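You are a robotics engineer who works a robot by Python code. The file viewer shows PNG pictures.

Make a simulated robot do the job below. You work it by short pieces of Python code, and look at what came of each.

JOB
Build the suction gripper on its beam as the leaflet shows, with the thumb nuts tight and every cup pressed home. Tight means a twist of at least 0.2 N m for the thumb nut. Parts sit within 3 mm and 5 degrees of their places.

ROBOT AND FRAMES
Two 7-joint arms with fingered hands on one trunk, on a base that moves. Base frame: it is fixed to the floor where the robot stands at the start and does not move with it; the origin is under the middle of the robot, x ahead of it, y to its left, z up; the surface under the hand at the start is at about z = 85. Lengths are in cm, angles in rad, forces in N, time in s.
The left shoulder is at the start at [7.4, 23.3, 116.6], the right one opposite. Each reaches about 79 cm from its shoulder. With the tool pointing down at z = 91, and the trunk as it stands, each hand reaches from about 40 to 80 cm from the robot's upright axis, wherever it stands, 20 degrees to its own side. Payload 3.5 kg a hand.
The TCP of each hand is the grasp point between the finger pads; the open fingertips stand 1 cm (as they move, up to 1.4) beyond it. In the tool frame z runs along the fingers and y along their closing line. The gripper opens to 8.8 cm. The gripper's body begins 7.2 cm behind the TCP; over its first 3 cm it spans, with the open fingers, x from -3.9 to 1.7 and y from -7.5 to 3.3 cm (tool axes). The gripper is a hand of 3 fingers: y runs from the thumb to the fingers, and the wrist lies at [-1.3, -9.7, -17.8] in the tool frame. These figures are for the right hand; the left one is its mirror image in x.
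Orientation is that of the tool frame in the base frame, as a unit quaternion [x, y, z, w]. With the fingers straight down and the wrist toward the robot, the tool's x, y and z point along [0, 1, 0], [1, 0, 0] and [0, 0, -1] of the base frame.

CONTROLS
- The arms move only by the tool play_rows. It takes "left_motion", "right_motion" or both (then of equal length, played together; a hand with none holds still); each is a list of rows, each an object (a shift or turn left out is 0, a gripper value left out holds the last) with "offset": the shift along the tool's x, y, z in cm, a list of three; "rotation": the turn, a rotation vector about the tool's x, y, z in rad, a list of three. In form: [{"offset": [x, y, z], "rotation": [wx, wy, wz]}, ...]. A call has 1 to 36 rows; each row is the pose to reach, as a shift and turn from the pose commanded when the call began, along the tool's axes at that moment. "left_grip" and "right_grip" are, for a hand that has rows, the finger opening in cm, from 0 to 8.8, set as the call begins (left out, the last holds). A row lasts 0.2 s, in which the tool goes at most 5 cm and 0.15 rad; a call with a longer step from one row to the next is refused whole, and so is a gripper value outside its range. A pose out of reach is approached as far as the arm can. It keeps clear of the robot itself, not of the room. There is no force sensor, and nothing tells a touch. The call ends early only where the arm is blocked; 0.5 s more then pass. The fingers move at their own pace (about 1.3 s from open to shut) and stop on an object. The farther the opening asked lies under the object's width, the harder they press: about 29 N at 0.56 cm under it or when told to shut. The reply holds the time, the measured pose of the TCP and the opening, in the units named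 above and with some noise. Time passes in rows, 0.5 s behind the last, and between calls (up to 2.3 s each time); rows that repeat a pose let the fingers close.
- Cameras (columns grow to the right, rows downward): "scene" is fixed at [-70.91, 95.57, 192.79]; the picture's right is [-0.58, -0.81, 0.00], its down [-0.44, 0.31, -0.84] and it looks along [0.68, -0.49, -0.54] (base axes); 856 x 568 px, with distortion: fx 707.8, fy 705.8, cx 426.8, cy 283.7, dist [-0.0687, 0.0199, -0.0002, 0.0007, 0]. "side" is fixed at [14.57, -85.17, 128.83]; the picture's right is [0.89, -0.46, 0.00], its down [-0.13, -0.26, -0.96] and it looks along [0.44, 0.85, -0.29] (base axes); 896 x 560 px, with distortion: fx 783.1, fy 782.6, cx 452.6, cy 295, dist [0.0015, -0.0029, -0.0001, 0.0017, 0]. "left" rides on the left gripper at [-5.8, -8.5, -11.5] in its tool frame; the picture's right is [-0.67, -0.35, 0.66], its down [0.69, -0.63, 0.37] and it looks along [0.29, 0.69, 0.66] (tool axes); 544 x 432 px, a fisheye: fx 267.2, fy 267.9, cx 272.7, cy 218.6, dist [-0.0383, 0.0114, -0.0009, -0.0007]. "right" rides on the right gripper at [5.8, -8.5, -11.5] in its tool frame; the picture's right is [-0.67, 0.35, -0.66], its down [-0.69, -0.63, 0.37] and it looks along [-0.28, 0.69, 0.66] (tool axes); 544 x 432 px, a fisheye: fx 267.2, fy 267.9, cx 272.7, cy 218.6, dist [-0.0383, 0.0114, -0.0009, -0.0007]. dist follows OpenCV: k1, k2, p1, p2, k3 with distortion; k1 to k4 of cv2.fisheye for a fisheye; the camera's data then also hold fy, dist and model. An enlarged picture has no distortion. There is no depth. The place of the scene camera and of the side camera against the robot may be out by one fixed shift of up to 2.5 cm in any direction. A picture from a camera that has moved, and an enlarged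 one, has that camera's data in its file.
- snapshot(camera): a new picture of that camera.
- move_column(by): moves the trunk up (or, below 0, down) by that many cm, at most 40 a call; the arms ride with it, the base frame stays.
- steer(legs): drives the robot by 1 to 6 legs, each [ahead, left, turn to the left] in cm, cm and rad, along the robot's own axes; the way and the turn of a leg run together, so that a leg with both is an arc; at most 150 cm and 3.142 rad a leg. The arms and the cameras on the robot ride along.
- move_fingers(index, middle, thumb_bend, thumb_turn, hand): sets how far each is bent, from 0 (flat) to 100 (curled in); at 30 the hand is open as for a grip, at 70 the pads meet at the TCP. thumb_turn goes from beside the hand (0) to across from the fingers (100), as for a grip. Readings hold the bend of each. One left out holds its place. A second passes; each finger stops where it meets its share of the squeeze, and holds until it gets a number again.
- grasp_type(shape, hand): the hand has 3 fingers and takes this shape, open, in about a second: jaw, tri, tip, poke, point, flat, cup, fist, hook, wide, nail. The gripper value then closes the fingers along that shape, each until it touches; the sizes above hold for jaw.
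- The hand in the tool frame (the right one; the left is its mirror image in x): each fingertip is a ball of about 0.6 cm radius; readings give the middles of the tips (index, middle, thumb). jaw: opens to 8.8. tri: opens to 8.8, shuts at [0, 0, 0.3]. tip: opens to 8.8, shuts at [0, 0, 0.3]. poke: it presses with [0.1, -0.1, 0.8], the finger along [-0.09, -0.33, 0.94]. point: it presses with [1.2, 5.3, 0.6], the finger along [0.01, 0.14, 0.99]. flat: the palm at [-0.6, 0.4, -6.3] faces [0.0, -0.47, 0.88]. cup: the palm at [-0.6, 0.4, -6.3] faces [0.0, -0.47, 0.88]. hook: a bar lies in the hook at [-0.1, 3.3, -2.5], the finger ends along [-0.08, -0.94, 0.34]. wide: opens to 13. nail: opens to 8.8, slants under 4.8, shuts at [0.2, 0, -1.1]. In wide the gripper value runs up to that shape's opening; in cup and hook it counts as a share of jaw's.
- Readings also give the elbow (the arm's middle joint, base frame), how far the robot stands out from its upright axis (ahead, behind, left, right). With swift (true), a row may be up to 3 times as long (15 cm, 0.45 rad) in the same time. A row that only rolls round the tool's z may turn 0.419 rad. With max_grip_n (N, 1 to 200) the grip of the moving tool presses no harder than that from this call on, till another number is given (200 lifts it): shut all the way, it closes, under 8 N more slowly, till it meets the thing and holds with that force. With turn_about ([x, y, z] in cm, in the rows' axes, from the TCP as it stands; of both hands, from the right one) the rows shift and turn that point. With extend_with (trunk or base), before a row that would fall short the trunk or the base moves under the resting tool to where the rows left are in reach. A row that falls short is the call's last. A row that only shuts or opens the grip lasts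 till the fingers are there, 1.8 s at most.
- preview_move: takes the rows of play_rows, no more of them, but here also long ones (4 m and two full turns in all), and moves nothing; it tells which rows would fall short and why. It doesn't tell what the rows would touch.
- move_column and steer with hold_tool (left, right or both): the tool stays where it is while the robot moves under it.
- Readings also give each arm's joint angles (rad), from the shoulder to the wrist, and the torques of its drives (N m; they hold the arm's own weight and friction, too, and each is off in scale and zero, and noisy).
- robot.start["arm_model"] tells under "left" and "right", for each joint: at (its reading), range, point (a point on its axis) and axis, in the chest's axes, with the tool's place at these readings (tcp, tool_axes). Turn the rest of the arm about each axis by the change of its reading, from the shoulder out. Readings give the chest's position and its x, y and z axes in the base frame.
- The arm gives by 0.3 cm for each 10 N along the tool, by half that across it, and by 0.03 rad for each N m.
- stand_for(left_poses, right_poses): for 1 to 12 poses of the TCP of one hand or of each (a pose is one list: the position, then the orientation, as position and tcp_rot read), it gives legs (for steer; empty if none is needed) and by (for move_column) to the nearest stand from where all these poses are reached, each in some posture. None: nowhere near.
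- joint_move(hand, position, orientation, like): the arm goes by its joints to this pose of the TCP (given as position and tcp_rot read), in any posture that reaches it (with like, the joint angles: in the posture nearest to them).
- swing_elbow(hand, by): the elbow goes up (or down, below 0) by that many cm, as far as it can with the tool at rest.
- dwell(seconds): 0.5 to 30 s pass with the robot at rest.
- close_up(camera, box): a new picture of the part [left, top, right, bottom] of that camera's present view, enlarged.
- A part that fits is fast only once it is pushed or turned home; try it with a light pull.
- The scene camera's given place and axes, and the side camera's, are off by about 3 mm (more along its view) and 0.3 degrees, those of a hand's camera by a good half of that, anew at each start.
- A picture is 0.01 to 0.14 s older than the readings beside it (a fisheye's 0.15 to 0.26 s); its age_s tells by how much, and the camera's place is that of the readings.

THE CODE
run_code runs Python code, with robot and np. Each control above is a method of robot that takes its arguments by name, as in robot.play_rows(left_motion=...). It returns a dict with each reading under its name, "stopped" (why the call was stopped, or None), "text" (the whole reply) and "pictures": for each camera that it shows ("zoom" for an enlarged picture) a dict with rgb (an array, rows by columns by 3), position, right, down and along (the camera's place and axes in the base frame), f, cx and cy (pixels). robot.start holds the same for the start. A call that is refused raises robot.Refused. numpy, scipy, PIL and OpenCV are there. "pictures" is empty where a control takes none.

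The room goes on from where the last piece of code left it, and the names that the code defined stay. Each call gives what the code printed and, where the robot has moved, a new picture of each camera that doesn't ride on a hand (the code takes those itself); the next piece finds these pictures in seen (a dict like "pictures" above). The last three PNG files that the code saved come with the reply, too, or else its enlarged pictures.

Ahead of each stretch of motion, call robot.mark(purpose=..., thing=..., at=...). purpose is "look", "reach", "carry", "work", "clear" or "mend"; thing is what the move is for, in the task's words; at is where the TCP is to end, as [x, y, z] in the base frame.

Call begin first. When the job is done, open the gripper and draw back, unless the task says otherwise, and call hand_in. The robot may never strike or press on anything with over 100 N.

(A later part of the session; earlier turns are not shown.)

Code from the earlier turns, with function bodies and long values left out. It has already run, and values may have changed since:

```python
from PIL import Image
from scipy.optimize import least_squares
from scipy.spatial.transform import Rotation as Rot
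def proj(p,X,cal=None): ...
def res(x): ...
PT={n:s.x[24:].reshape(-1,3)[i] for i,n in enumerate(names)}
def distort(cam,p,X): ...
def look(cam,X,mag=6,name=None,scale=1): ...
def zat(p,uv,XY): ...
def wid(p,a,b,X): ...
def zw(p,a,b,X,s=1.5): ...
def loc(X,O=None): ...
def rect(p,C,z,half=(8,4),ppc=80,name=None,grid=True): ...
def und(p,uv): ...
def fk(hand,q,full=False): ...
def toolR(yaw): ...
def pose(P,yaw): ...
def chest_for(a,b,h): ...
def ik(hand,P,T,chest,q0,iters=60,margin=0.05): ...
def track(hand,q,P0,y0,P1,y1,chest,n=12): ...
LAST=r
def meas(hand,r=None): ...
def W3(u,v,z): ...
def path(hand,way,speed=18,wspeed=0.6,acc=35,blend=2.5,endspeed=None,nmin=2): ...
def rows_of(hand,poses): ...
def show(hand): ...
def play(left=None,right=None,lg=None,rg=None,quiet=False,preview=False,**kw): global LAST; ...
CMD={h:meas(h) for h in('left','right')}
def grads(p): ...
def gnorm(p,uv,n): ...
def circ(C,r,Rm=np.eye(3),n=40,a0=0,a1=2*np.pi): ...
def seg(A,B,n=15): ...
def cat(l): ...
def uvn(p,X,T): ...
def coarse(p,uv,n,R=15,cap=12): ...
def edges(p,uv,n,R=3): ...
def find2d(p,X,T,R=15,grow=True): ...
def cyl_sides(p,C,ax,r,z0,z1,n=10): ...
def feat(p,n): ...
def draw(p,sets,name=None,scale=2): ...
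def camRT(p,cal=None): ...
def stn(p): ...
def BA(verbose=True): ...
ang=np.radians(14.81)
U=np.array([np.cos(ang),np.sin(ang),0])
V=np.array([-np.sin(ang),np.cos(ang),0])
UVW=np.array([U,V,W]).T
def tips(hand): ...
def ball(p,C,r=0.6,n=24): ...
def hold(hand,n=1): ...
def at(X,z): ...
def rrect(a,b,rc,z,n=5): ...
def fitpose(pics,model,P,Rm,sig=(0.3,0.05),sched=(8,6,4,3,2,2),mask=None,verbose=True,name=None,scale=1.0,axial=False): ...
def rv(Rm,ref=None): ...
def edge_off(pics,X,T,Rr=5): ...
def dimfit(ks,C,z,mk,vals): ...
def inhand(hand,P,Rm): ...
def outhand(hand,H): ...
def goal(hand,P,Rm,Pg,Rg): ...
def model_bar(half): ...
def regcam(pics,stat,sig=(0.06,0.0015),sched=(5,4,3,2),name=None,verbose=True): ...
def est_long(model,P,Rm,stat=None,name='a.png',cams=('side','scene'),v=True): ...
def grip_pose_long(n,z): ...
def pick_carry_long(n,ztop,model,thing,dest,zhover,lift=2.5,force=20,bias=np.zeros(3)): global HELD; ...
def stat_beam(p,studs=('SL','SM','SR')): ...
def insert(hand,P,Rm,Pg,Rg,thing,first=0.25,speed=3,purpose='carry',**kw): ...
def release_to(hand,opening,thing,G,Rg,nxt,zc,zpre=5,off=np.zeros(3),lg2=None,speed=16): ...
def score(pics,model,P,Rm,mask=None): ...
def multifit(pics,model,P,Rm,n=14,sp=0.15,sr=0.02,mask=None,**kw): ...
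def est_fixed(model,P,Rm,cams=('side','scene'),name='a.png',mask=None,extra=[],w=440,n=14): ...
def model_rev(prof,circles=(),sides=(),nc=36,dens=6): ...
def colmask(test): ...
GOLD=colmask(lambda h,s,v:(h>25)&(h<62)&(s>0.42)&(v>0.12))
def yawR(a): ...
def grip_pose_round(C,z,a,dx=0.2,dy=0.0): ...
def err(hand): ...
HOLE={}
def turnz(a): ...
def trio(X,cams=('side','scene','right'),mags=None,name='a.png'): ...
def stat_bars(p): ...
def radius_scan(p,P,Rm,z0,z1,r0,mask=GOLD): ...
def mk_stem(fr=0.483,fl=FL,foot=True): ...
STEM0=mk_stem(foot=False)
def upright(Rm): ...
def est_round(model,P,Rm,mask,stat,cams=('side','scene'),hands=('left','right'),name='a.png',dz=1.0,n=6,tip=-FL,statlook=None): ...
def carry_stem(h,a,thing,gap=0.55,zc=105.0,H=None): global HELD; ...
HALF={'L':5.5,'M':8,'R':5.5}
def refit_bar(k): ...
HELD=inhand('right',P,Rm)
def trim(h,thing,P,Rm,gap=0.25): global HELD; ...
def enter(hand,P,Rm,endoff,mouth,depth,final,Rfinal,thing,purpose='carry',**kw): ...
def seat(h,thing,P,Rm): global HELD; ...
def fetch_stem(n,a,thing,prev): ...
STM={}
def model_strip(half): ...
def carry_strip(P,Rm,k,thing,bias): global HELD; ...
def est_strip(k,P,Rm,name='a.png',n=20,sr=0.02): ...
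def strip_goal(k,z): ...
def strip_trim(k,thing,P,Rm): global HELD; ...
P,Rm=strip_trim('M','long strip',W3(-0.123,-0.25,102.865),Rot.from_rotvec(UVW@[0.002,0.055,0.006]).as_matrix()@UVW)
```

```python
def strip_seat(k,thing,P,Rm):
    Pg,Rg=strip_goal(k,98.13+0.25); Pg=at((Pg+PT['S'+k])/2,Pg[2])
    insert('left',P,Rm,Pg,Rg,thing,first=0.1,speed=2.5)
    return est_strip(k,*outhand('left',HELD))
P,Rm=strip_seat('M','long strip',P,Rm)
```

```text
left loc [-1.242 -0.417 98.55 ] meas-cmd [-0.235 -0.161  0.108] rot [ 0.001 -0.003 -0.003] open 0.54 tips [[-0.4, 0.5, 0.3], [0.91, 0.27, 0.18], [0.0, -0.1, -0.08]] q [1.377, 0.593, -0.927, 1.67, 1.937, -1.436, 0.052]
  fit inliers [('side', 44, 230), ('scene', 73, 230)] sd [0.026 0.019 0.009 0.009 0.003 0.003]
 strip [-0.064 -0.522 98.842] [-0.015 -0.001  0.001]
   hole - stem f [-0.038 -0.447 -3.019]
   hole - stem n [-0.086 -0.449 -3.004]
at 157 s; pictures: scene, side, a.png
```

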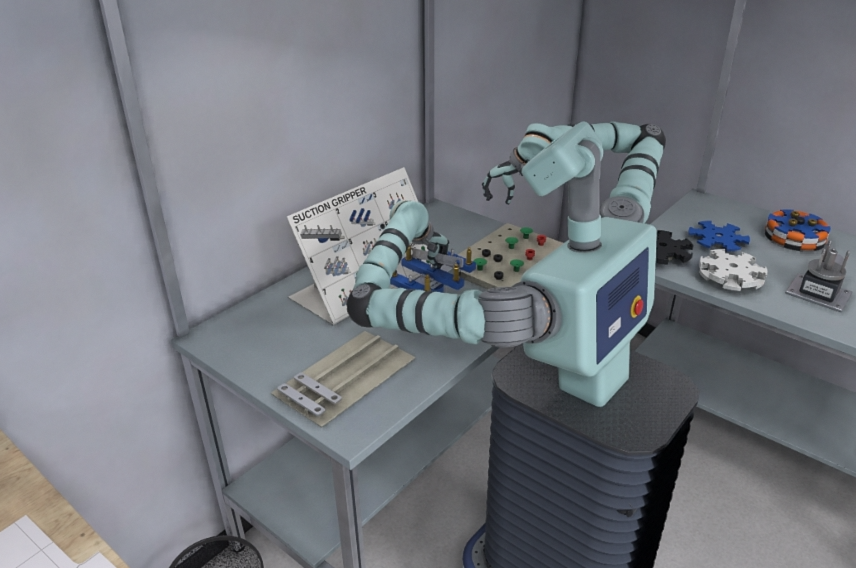

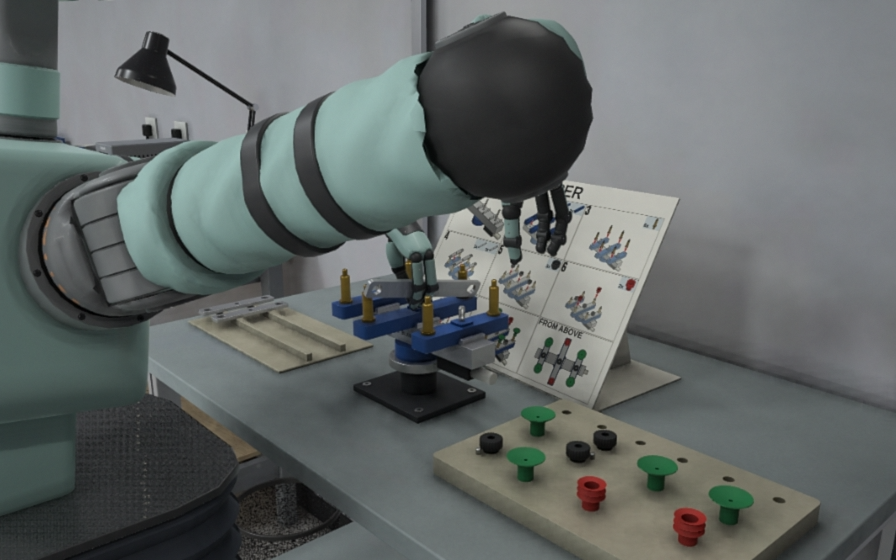

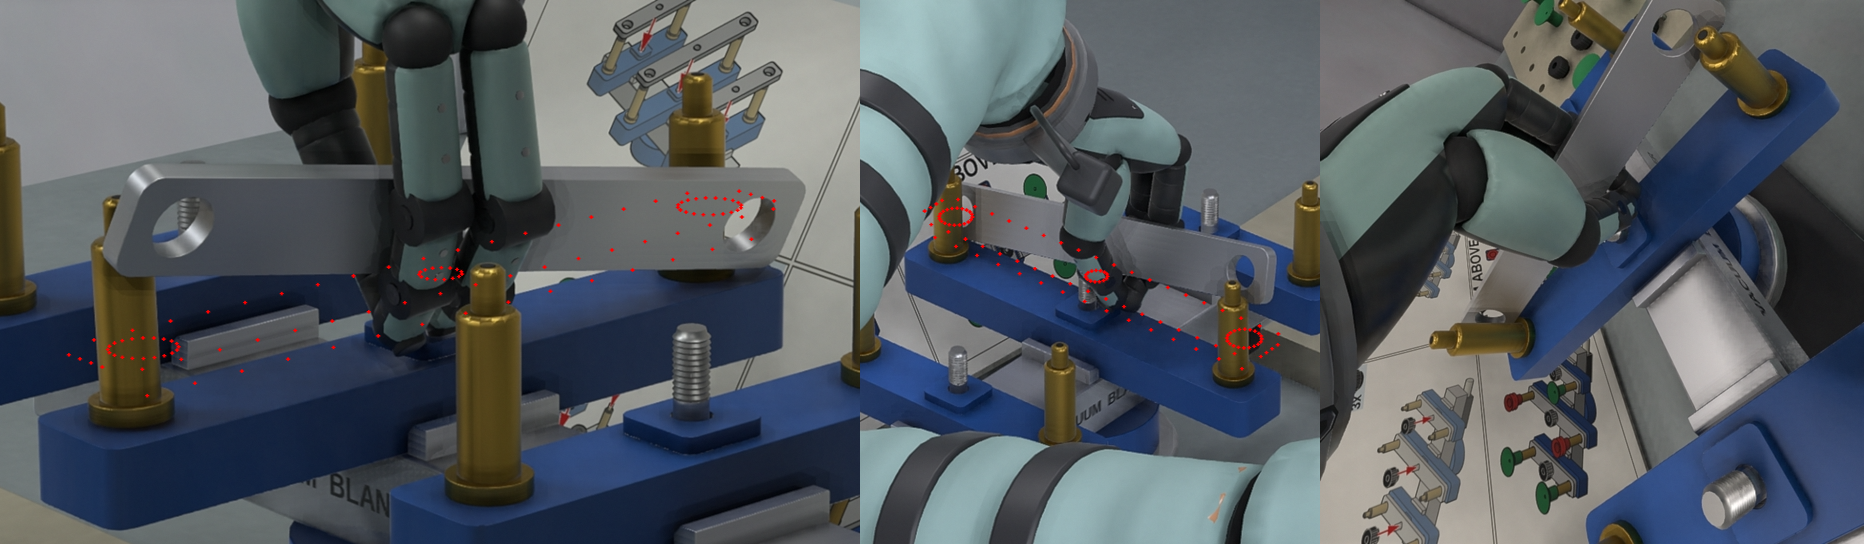

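```python
C=W3(0,-1,100)
look('side',C,6,'a.png',1.6); look('scene',C,6,'b.png',1.6)
im=[look('left',C,2.0)['rgb'],look('right',C,4)['rgb']]
Image.fromarray(np.hstack(im)).resize((1740,870),Image.LANCZOS).save('c.png')
print(LAST['text']); print([loc(t) for t in tips('left')])
```

```text
clock: 157.1
left_position: [55.42, 4.66, 98.55]
left_tcp_rot: [0.993, 0.114, 0.028, -0.005]
left_opening: 0.54
left_shape: jaw
left_bend: [71.0, 71.0, 68.0, 100.0]
left_fingertips: [[-0.4, 0.5, 0.3], [0.91, 0.27, 0.18], [0.0, -0.1, -0.08]]
left_joint angles: [1.377, 0.593, -0.927, 1.67, 1.937, -1.436, 0.052]
left_joint torques: [13.21, 4.59, 5.79, -1.0, 0.04, -0.16, 0.07]
left_elbow: [36.19, 36.09, 109.41]
right_position: [58.56, -18.11, 109.88]
right_tcp_rot: [0.547, 0.837, 0.001, -0.004]
right_opening: 4.18
right_shape: jaw
right_bend: [51.0, 51.0, 50.0, 100.0]
right_fingertips: [[0.5, 2.72, 0.4], [-0.97, 2.72, 0.32], [0.02, -2.91, 0.16]]
right_joint angles: [1.824, 1.751, -1.347, 2.265, -1.995, 1.335, -2.656]
right_joint torques: [5.91, 1.38, 4.73, -3.2, -0.28, -0.33, 0.01]
right_elbow: [36.29, -48.24, 126.37]
left joints allow a turn about the tool's z of: [1.396, -2.443]
trunk travel left (down, up): [-22.5, 23.0]
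robot x, y, heading: [9.07, -3.01, 0.257]
stands out: [52.6, 26.1, 37.5, 58.4]
chest position: [10.57, -2.71, 114.72]
chest axes: [[0.9571, 0.2519, -0.143], [-0.2543, 0.9671, 0.0016], [0.1387, 0.0348, 0.9897]]
[array([-1.639, -0.904, 98.226]), array([-0.331, -0.714, 98.421]), array([-1.243, -0.317, 98.63 ])]
at 157 s; pictures: a.png, b.png, c.png
```

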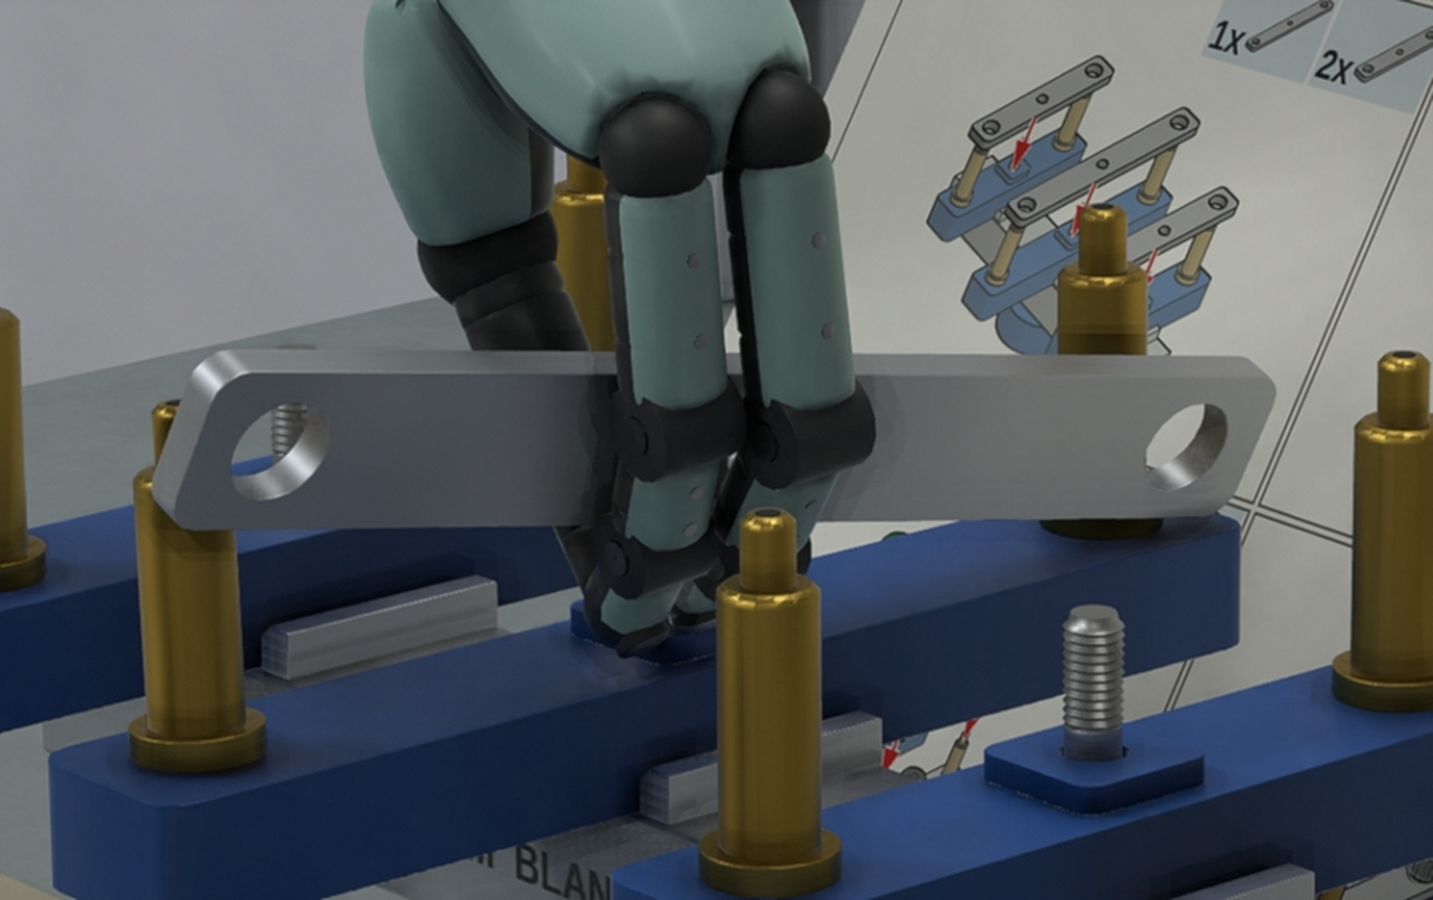

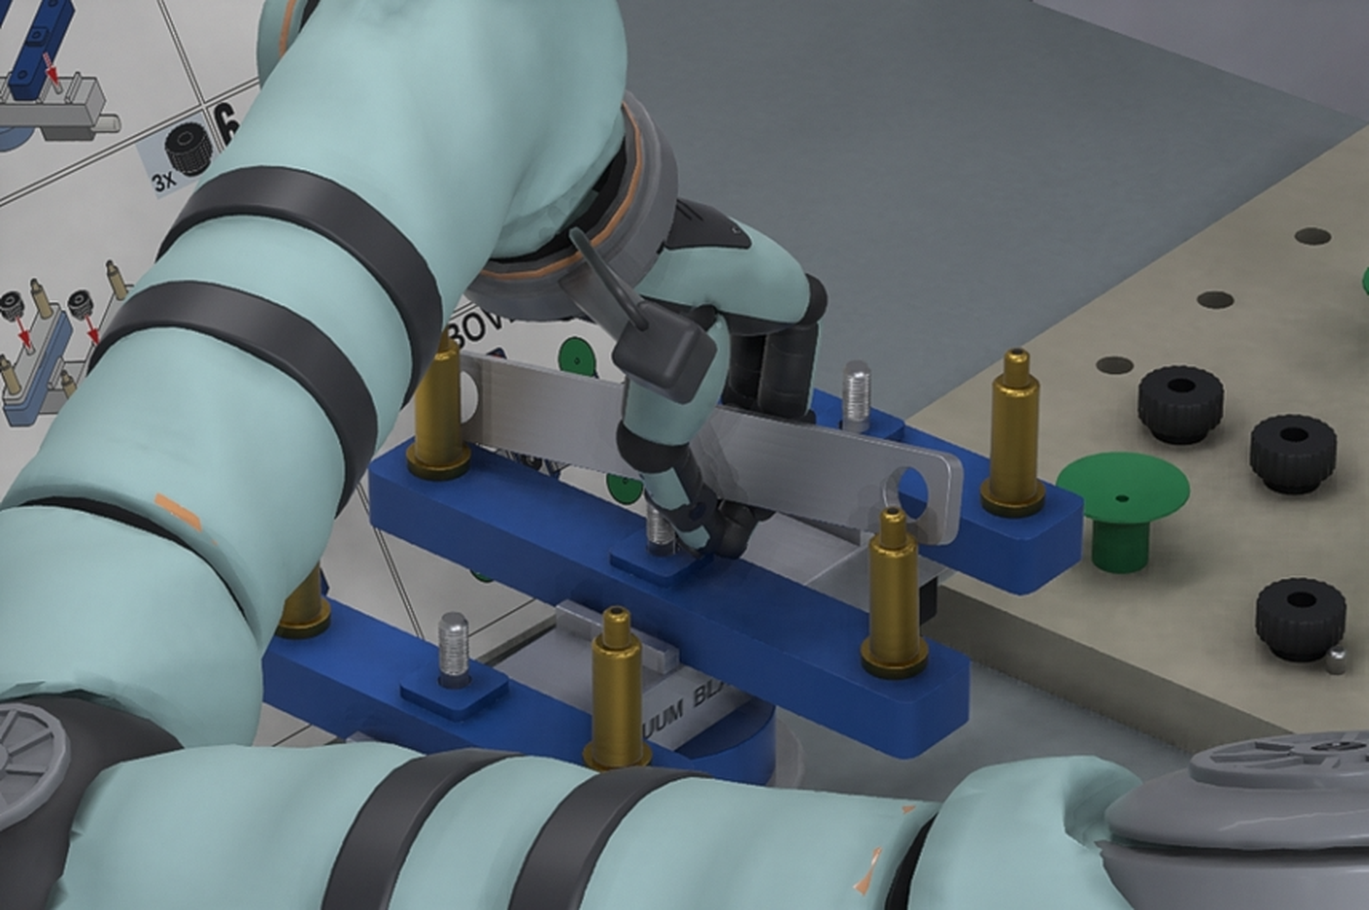

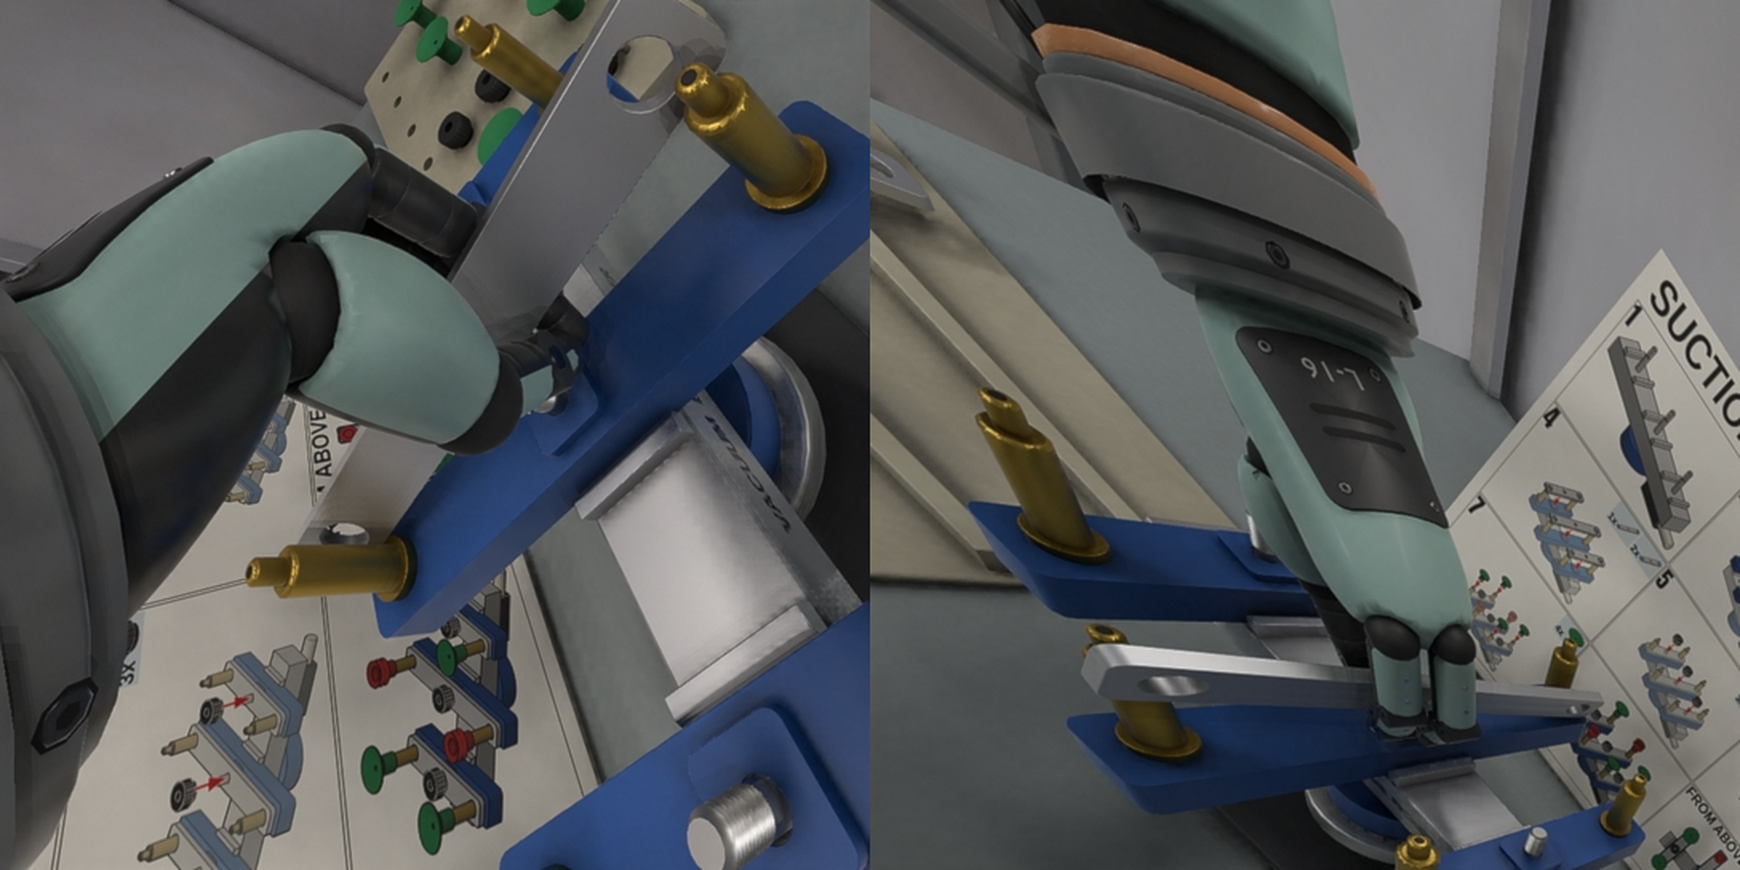

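```python
pS=look('side',C,6);pC=look('scene',C,6);pLf=look('left',C,2.0);pRt=look('right',C,4)
def model_strip3(half):
    def f(c):
        zf=0 if c[2]>-0.29 else -0.58; zb=-0.58-zf
        l=[circ([-half,0,zf],0.73,n=40),circ([half,0,zf],0.73,n=40),rrect(half+1.39,1.19,0.5,zf)]
        s=np.sign(c[1]); l.append(seg([-half-.8,1.19*s,zb],[half+.8,1.19*s,zb],30))
        return cat(l)
    return f
def solve_pose(cor,P,Rm):
    def r_(x):
        Rr=Rot.from_rotvec(x[3:]).as_matrix()@Rm
        return np.concatenate([proj(p,P+x[:3]+Rr@np.array(X))-uv for p,X,uv in cor]+[x[3:]*0.5])
    s=least_squares(r_,np.zeros(6)); print('res',s.fun); return P+s.x[:3],Rot.from_rotvec(s.x[3:]).as_matrix()@Rm
# part z (top face) toward -v
R0=Rot.from_rotvec(0.2*V).as_matrix()@Rot.from_rotvec(1.9*U).as_matrix()@UVW
cor=[(pS,[-8,0,0],np.array([281,451])/1.6),(pS,[8,0,0],np.array([1186,446])/1.6),(pC,[-8,0,-.58],np.array([905,494])/1.6),(pLf,[-8,0,-.58],np.array([640,72])/1.6),(pRt,[-8,0,0],np.array([1172-870,688])/1.6),(pRt,[8,0,0],np.array([1580-870,709])/1.6)]
P,Rm=solve_pose(cor,W3(0,-1.5,100),R0)
m=model_strip3(8)
P,Rm=multifit([pS,pC],m,P,Rm,n=15,sp=0.08,sr=0.04,sig=(0.3,0.3))
P,Rm=fitpose([pS,pC],m,P,Rm,sched=(3,2,2),name='a.png',sig=(0.3,0.3))
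print('face centre',loc(P),'axes',(UVW.T@Rm).T)
for sx in(-9.39,9.39):
    for sy in(-1.19,1.19):
        print(sx,sy,[loc(P+Rm@[sx,sy,z]) for z in(0,-.58)])
Pc=P-0.29*Rm[:,2]; print('centre in tool',inhand('left',Pc,Rm))
for h in('Mf','Mn'): 
    s_=est_round(STEM0,HOLE[h],UVW,GOLD,stat_bars,hands=(),tip=4.7,name=None,n=2,dz=2)
refit_bar('M')
```

```text
res [-2.732 -0.426 -0.354 -0.161  1.638 -3.165  2.451  0.879  5.058 -0.117  0.573  1.048  0.114  0.02  -0.031]
  fit inliers [('side', 164, 200), ('scene', 117, 200)] sd [0.01  0.014 0.006 0.009 0.002 0.002]
face centre [  0.259  -1.516 100.068] axes [[ 0.983 -0.014 -0.182]
 [ 0.166 -0.346  0.924]
 [-0.076 -0.938 -0.337]]
-9.39 -1.19 [array([ -9.17 ,  -0.972, 100.681]), array([ -9.126,  -0.427, 100.877])]
-9.39 1.19 [array([ -8.774,  -1.794, 102.879]), array([ -8.73 ,  -1.25 , 103.075])]
9.39 -1.19 [array([ 9.293, -1.238, 97.257]), array([ 9.337, -0.694, 97.453])]
9.39 1.19 [array([ 9.689, -2.061, 99.455]), array([ 9.733, -1.516, 99.651])]
centre in tool (array([ 1.637,  0.775, -1.528]), array([[ 0.971,  0.229, -0.067],
       [-0.014,  0.337,  0.941],
       [ 0.238, -0.913,  0.331]]))
 fixed: end [  7.989  -0.007 101.851] tilt [0.012 0.001]
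  fit inliers [('side', 32, 120), ('scene', 60, 120)] sd [0.049 0.039 0.023 0.014 0.014 0.05 ]
 all:   end [  7.989  -0.007 101.845] tilt [0.012 0.001]
 fixed: end [ -8.003   0.243 101.887] tilt [0.002 0.04 ]
  fit inliers [('side', 49, 119), ('scene', 69, 119)] sd [0.019 0.026 0.013 0.01  0.007 0.05 ]
 all:   end [ -8.004   0.244 101.888] tilt [0.002 0.041]
  fit inliers [('side', 98, 224), ('scene', 132, 224)] sd [0.019 0.014 0.007 0.005 0.001 0.002]
 fixed [-0.    -0.015 97.151] [ 0.001 -0.001 -0.004]
at 157 s; pictures: a.png
```

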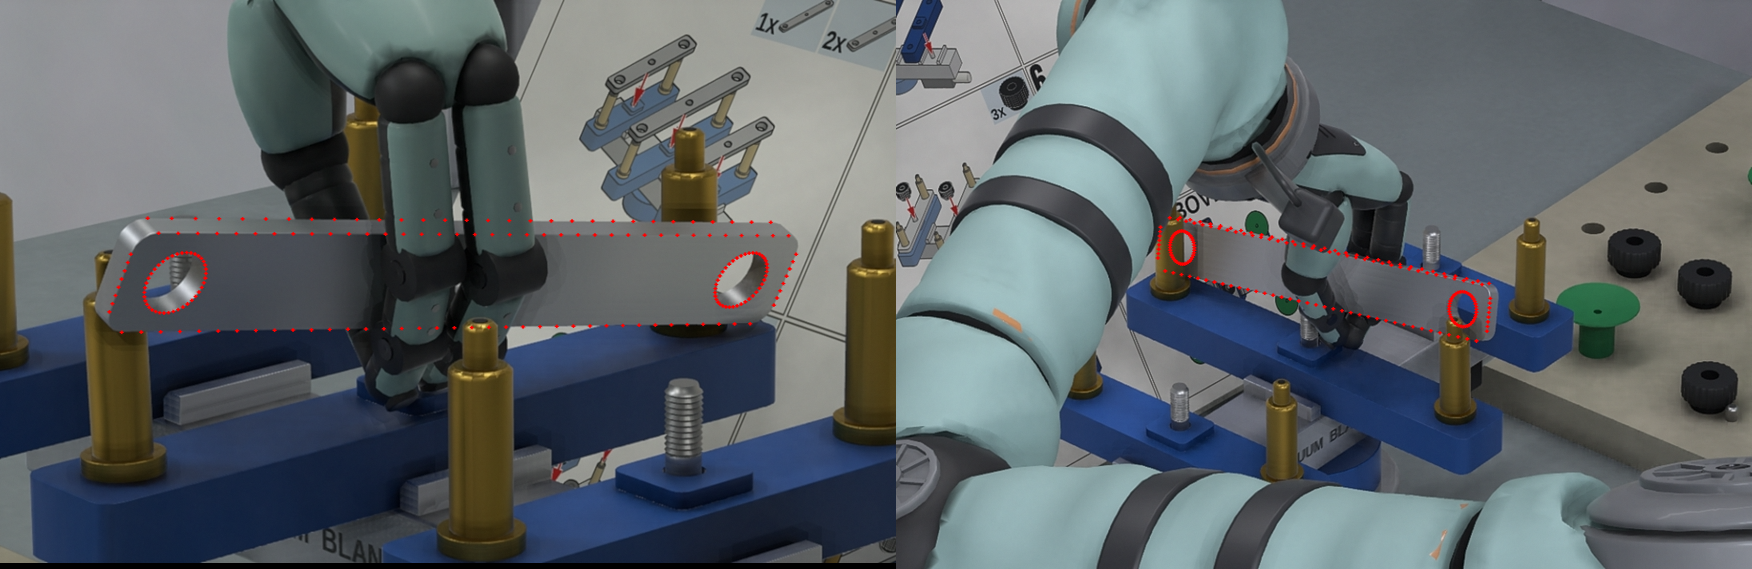

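```python
def fingers(hand,**kw):
    global LAST
    LAST=robot.move_fingers(hand=hand,**kw); print(LAST['stopped'],LAST[hand+'_bend'],[loc(t) for t in tips(hand)])
def edge_state(P,Rm,name='a.png',n=20,sr=0.06,sp=0.2):
    pics=[look('side',P,6),look('scene',P,6)]; m=model_strip3(8)
    for i in range(2): P,Rm=multifit(pics,m,P,Rm,n=n,sp=sp/(1+i),sr=sr/(1+i),sig=(0.5,0.3))
    P,Rm=fitpose(pics,m,P,Rm,sched=(3,2,2),name=name,sig=(0.3,0.3))
    print('face centre',loc(P),'axes',(UVW.T@Rm).T.round(3).tolist())
    print(' lower edge',[loc(P+Rm@[s,-1.19,-.29]) for s in(-8,0,8)])
    return P,Rm
robot.mark(purpose='mend',thing='long strip',at=CMD['left'][0].tolist())
fingers('left',thumb_bend=60)
P,Rm=edge_state(P,Rm)
look('left',C,2.0,'b.png',1.5);
```

```text
None [74.0, 72.0, 60.0, 100.0] [array([-1.489, -0.364, 98.516]), array([-0.189, -0.665, 98.409]), array([-0.778,  1.355, 98.269])]
  fit inliers [('side', 173, 200), ('scene', 126, 200)] sd [0.01  0.014 0.006 0.008 0.002 0.002]
face centre [  0.296  -1.365 100.246] axes [[0.977, -0.042, -0.21], [0.175, -0.415, 0.893], [-0.124, -0.909, -0.398]]
 lower edge [array([ -7.69 ,  -0.275, 100.981]), array([ 0.124, -0.608, 99.299]), array([ 7.938, -0.94 , 97.616])]
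at 158 s; pictures: scene, side, a.png, b.png
```

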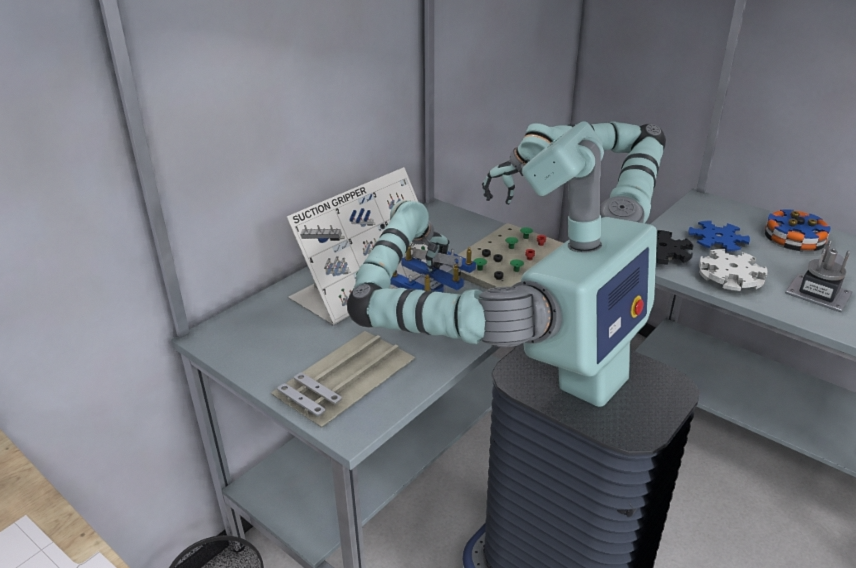

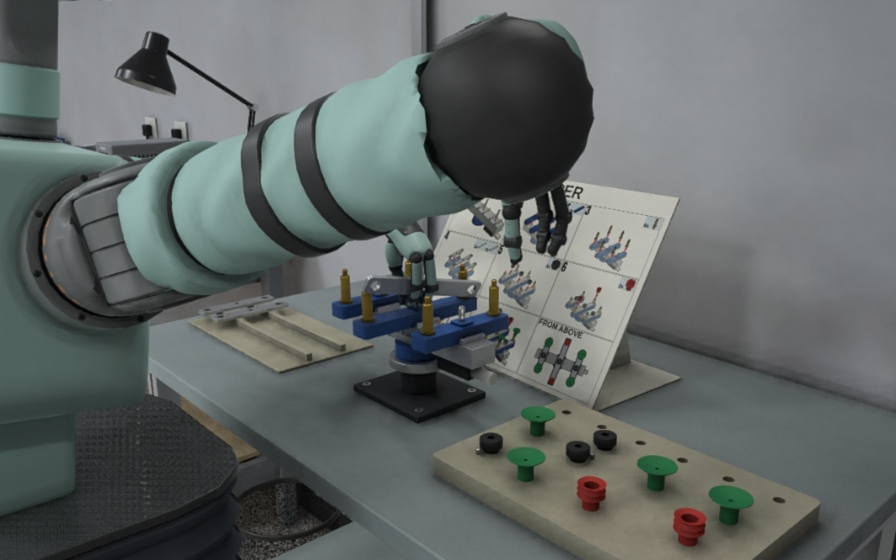

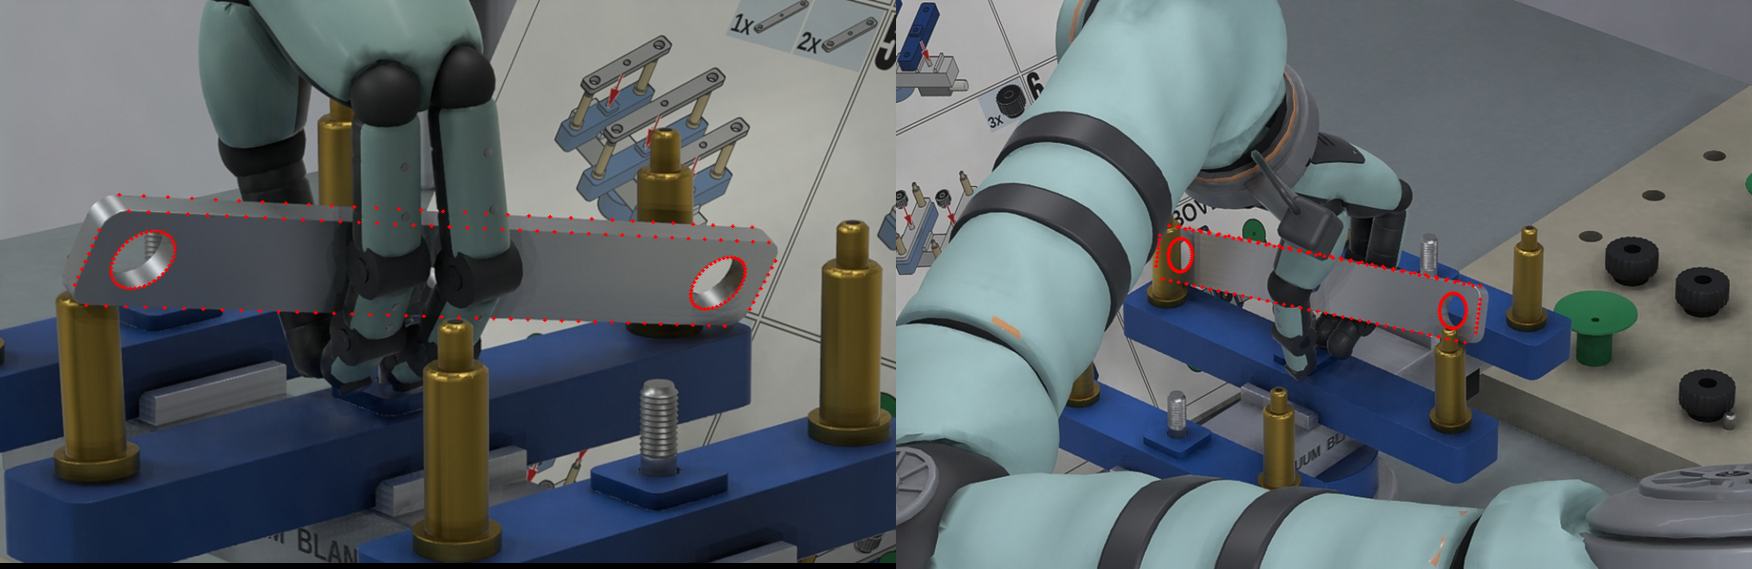

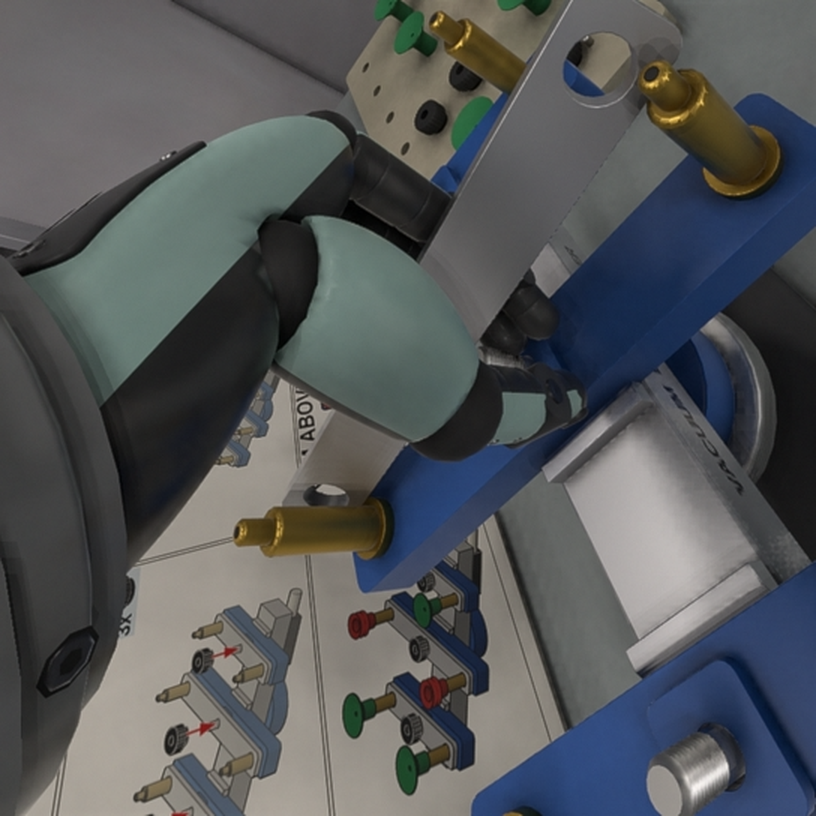

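```python
fingers('left',index=67,middle=67)
P,Rm=edge_state(P,Rm)
look('left',C,2.0,'b.png',1.5);
```

```text
None [69.0, 70.0, 61.0, 100.0] [array([-1.633, -1.351, 98.296]), array([-0.302, -0.97 , 98.345]), array([-0.947,  1.24 , 98.341])]
  fit inliers [('side', 165, 200), ('scene', 134, 200)] sd [0.01  0.014 0.006 0.007 0.002 0.002]
face centre [  0.347  -1.55  100.155] axes [[0.978, -0.031, -0.206], [0.17, -0.454, 0.874], [-0.12, -0.89, -0.439]]
 lower edge [array([ -7.645,  -0.505, 100.888]), array([ 0.18 , -0.751, 99.242]), array([ 8.004, -0.997, 97.595])]
at 160 s; pictures: scene, side, a.png, b.png
```

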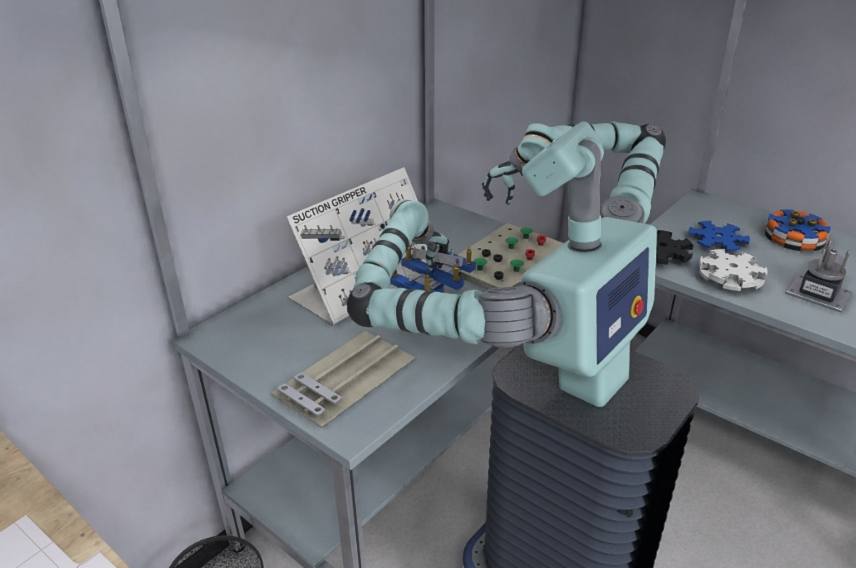

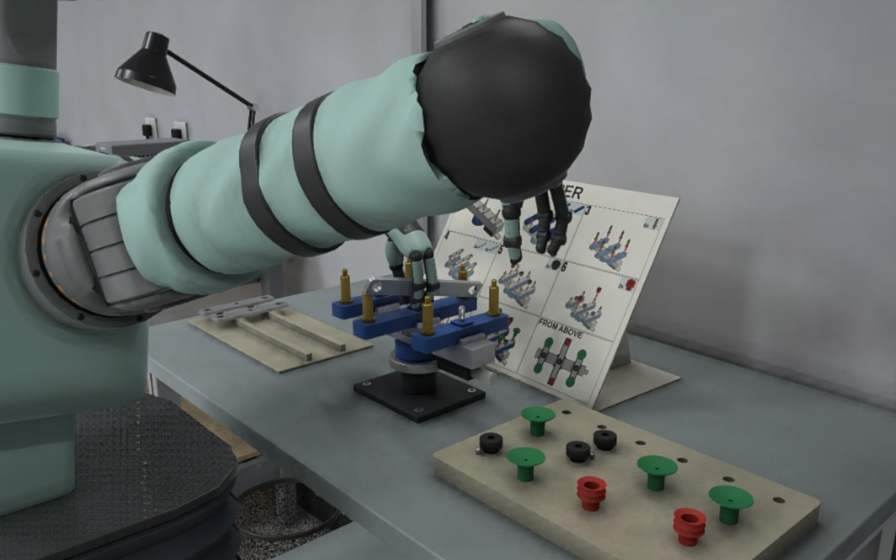

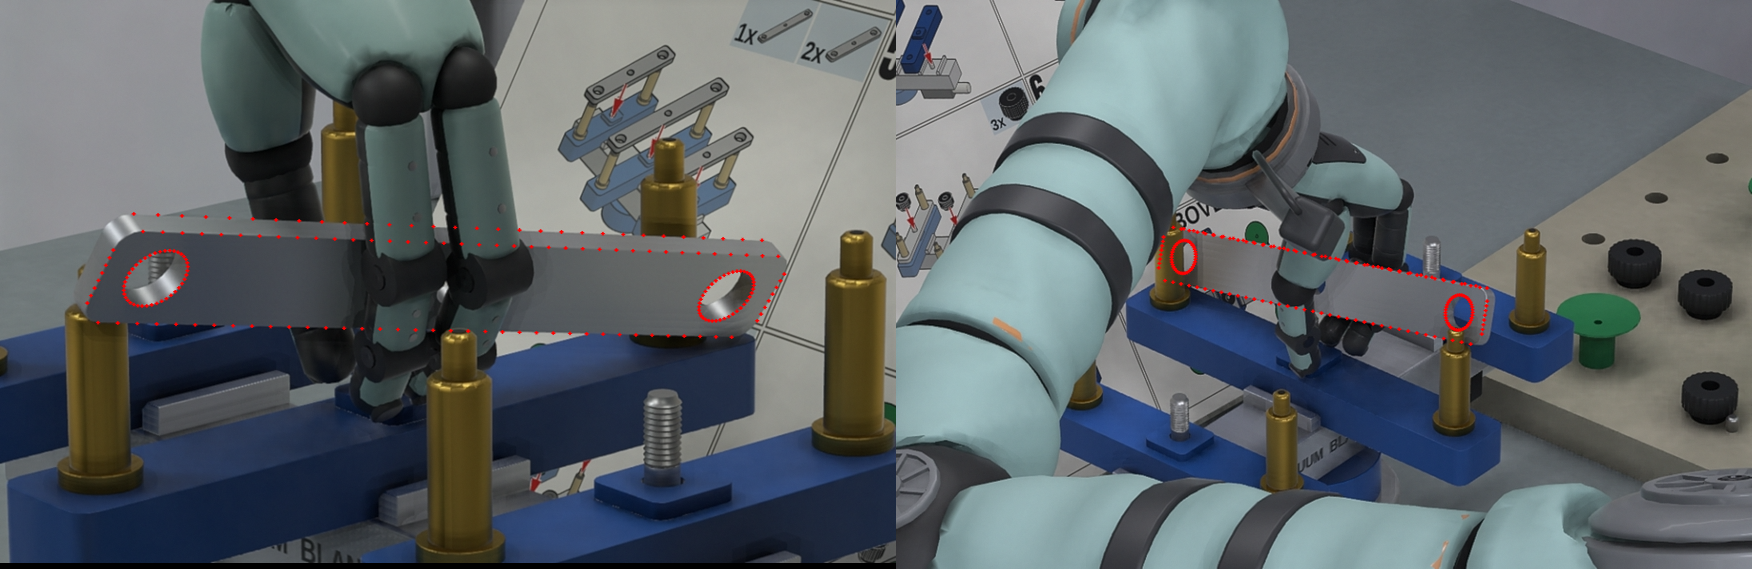

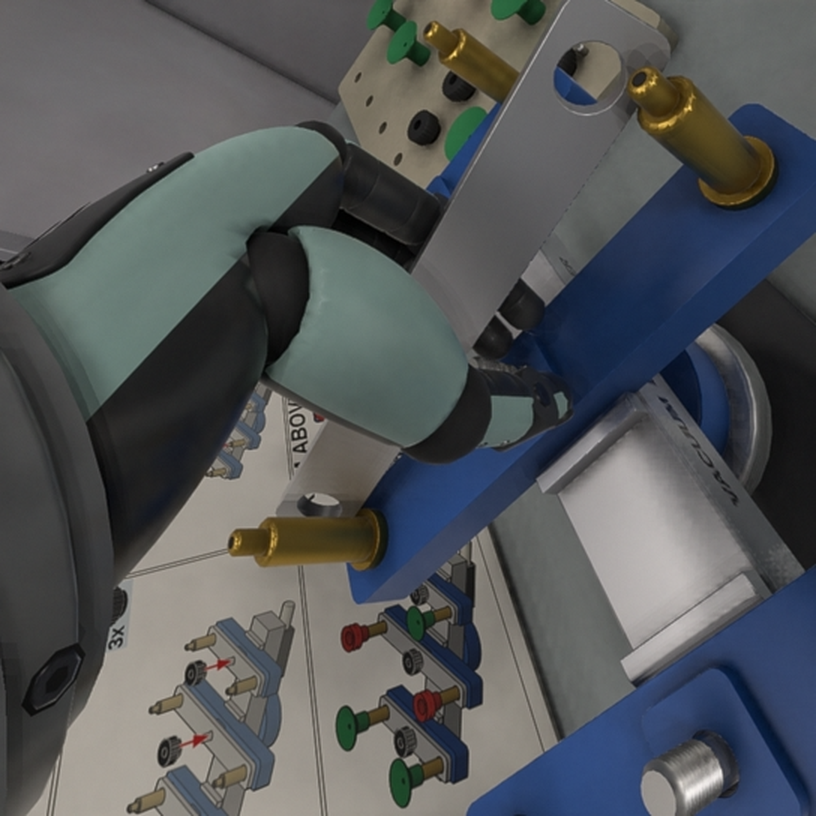

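```python
fingers('left',index=63,middle=63)
P,Rm=edge_state(P,Rm)
look('left',C,2.0,'b.png',1.5);
```

```text
None [62.0, 63.0, 59.0, 100.0] [array([-1.729, -1.83 , 97.997]), array([-0.277, -1.884, 98.163]), array([-0.998,  1.429, 98.142])]
  fit inliers [('side', 165, 200), ('scene', 123, 200)] sd [0.011 0.015 0.006 0.006 0.002 0.002]
face centre [ 0.294 -1.662 99.999] axes [[0.979, -0.026, -0.202], [0.142, -0.622, 0.77], [-0.146, -0.783, -0.605]]
 lower edge [array([ -7.666,  -0.484, 100.871]), array([ 0.167, -0.695, 99.258]), array([ 8.   , -0.906, 97.645])]
at 161 s; pictures: scene, side, a.png, b.png
```

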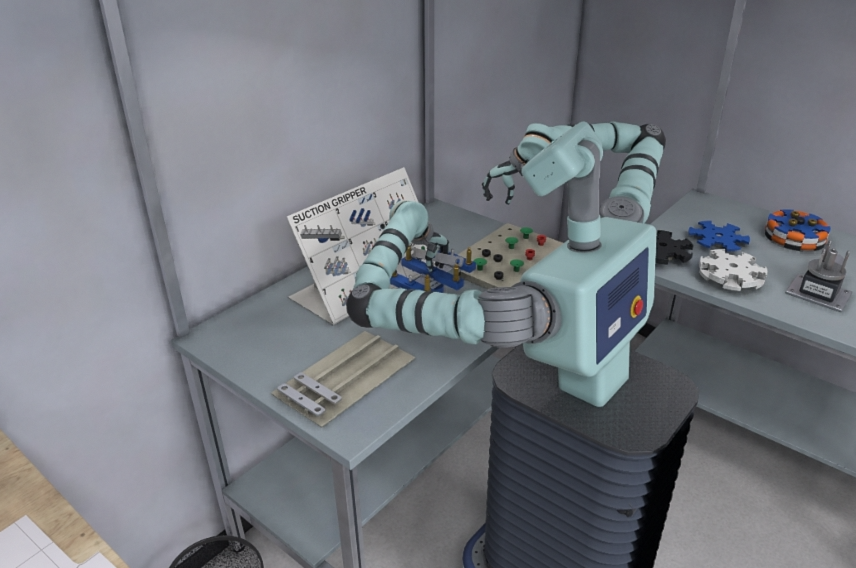

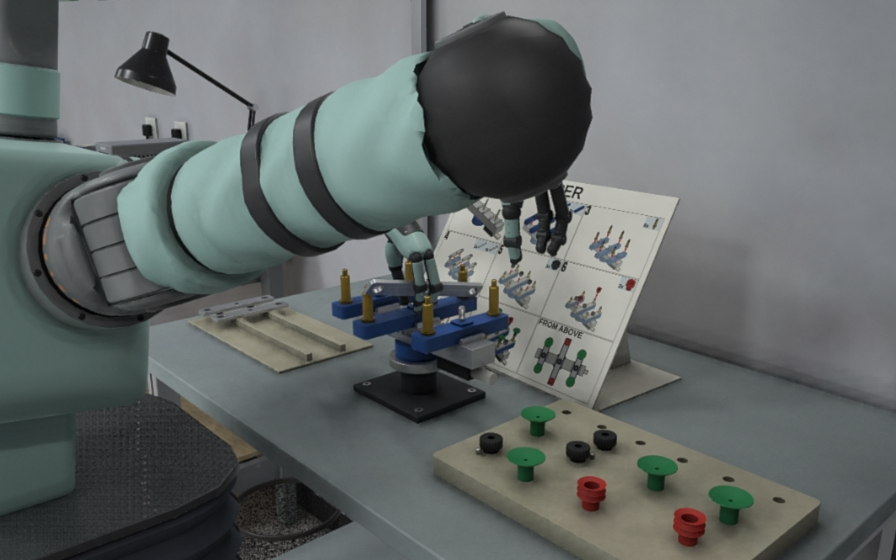

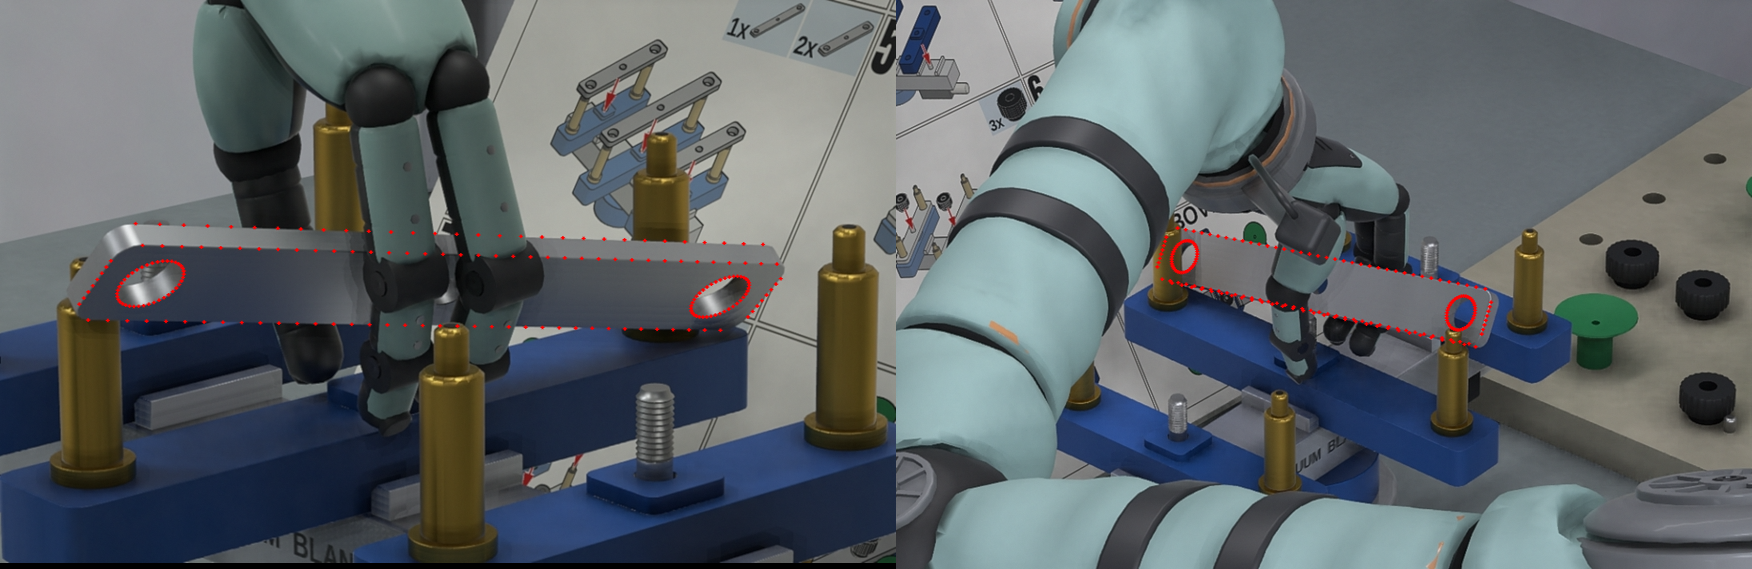

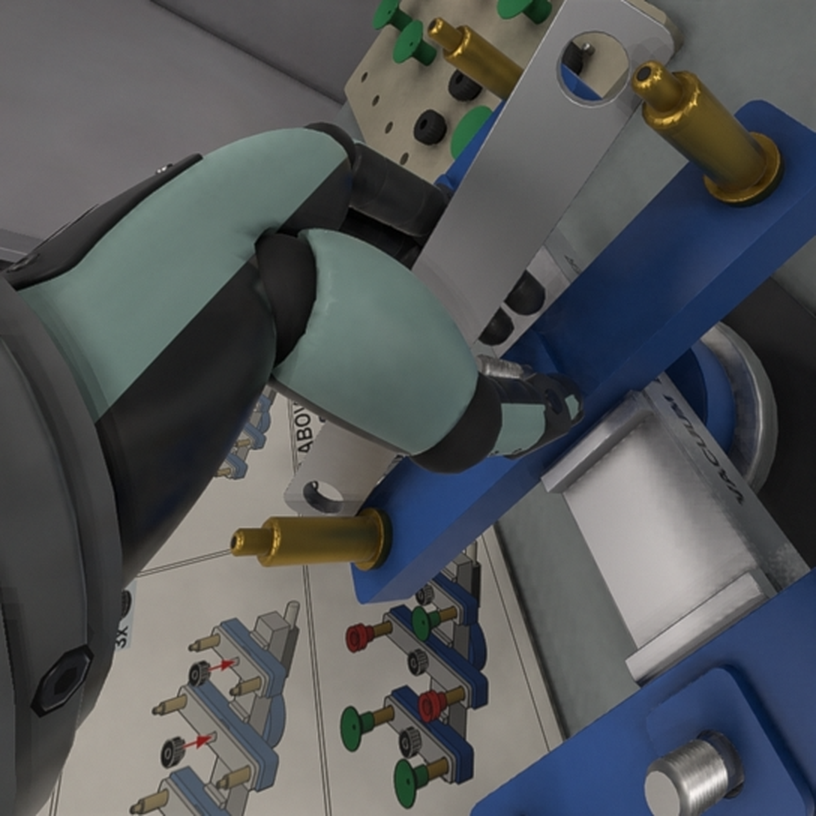

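```python
c,Rc=CMD['left']
robot.mark(purpose='mend',thing='long strip',at=(c+[0,0,1.3]).tolist())
play(left=path('left',[(c+[0,0,1.3],Rc)],speed=1.2,acc=4)); print([loc(t) for t in tips('left')])
P,Rm=edge_state(P,Rm,sr=0.1)
look('left',C,2.0,'b.png',1.5);
```

```text
left loc [-1.085 -0.293 99.64 ] meas-cmd [-0.078 -0.037 -0.102] rot [ 0.002 -0.005 -0.003] open 1.7 tips [[-0.52, 1.39, 0.4], [0.96, 1.3, 0.37], [0.18, -1.73, 0.17]] q [1.4, 0.602, -0.92, 1.67, 1.965, -1.45, 0.065]
[array([-1.621, -1.665, 99.203]), array([-0.144, -1.62 , 99.32 ]), array([-0.844,  1.431, 99.49 ])]
  fit inliers [('side', 167, 200), ('scene', 144, 200)] sd [0.01  0.014 0.006 0.007 0.002 0.002]
face centre [  0.342  -1.505 100.108] axes [[0.978, -0.038, -0.207], [0.154, -0.538, 0.829], [-0.143, -0.842, -0.52]]
 lower edge [array([ -7.622,  -0.314, 100.926]), array([ 0.2  , -0.621, 99.272]), array([ 8.021, -0.927, 97.618])]
at 163 s; pictures: scene, side, a.png, b.png
```

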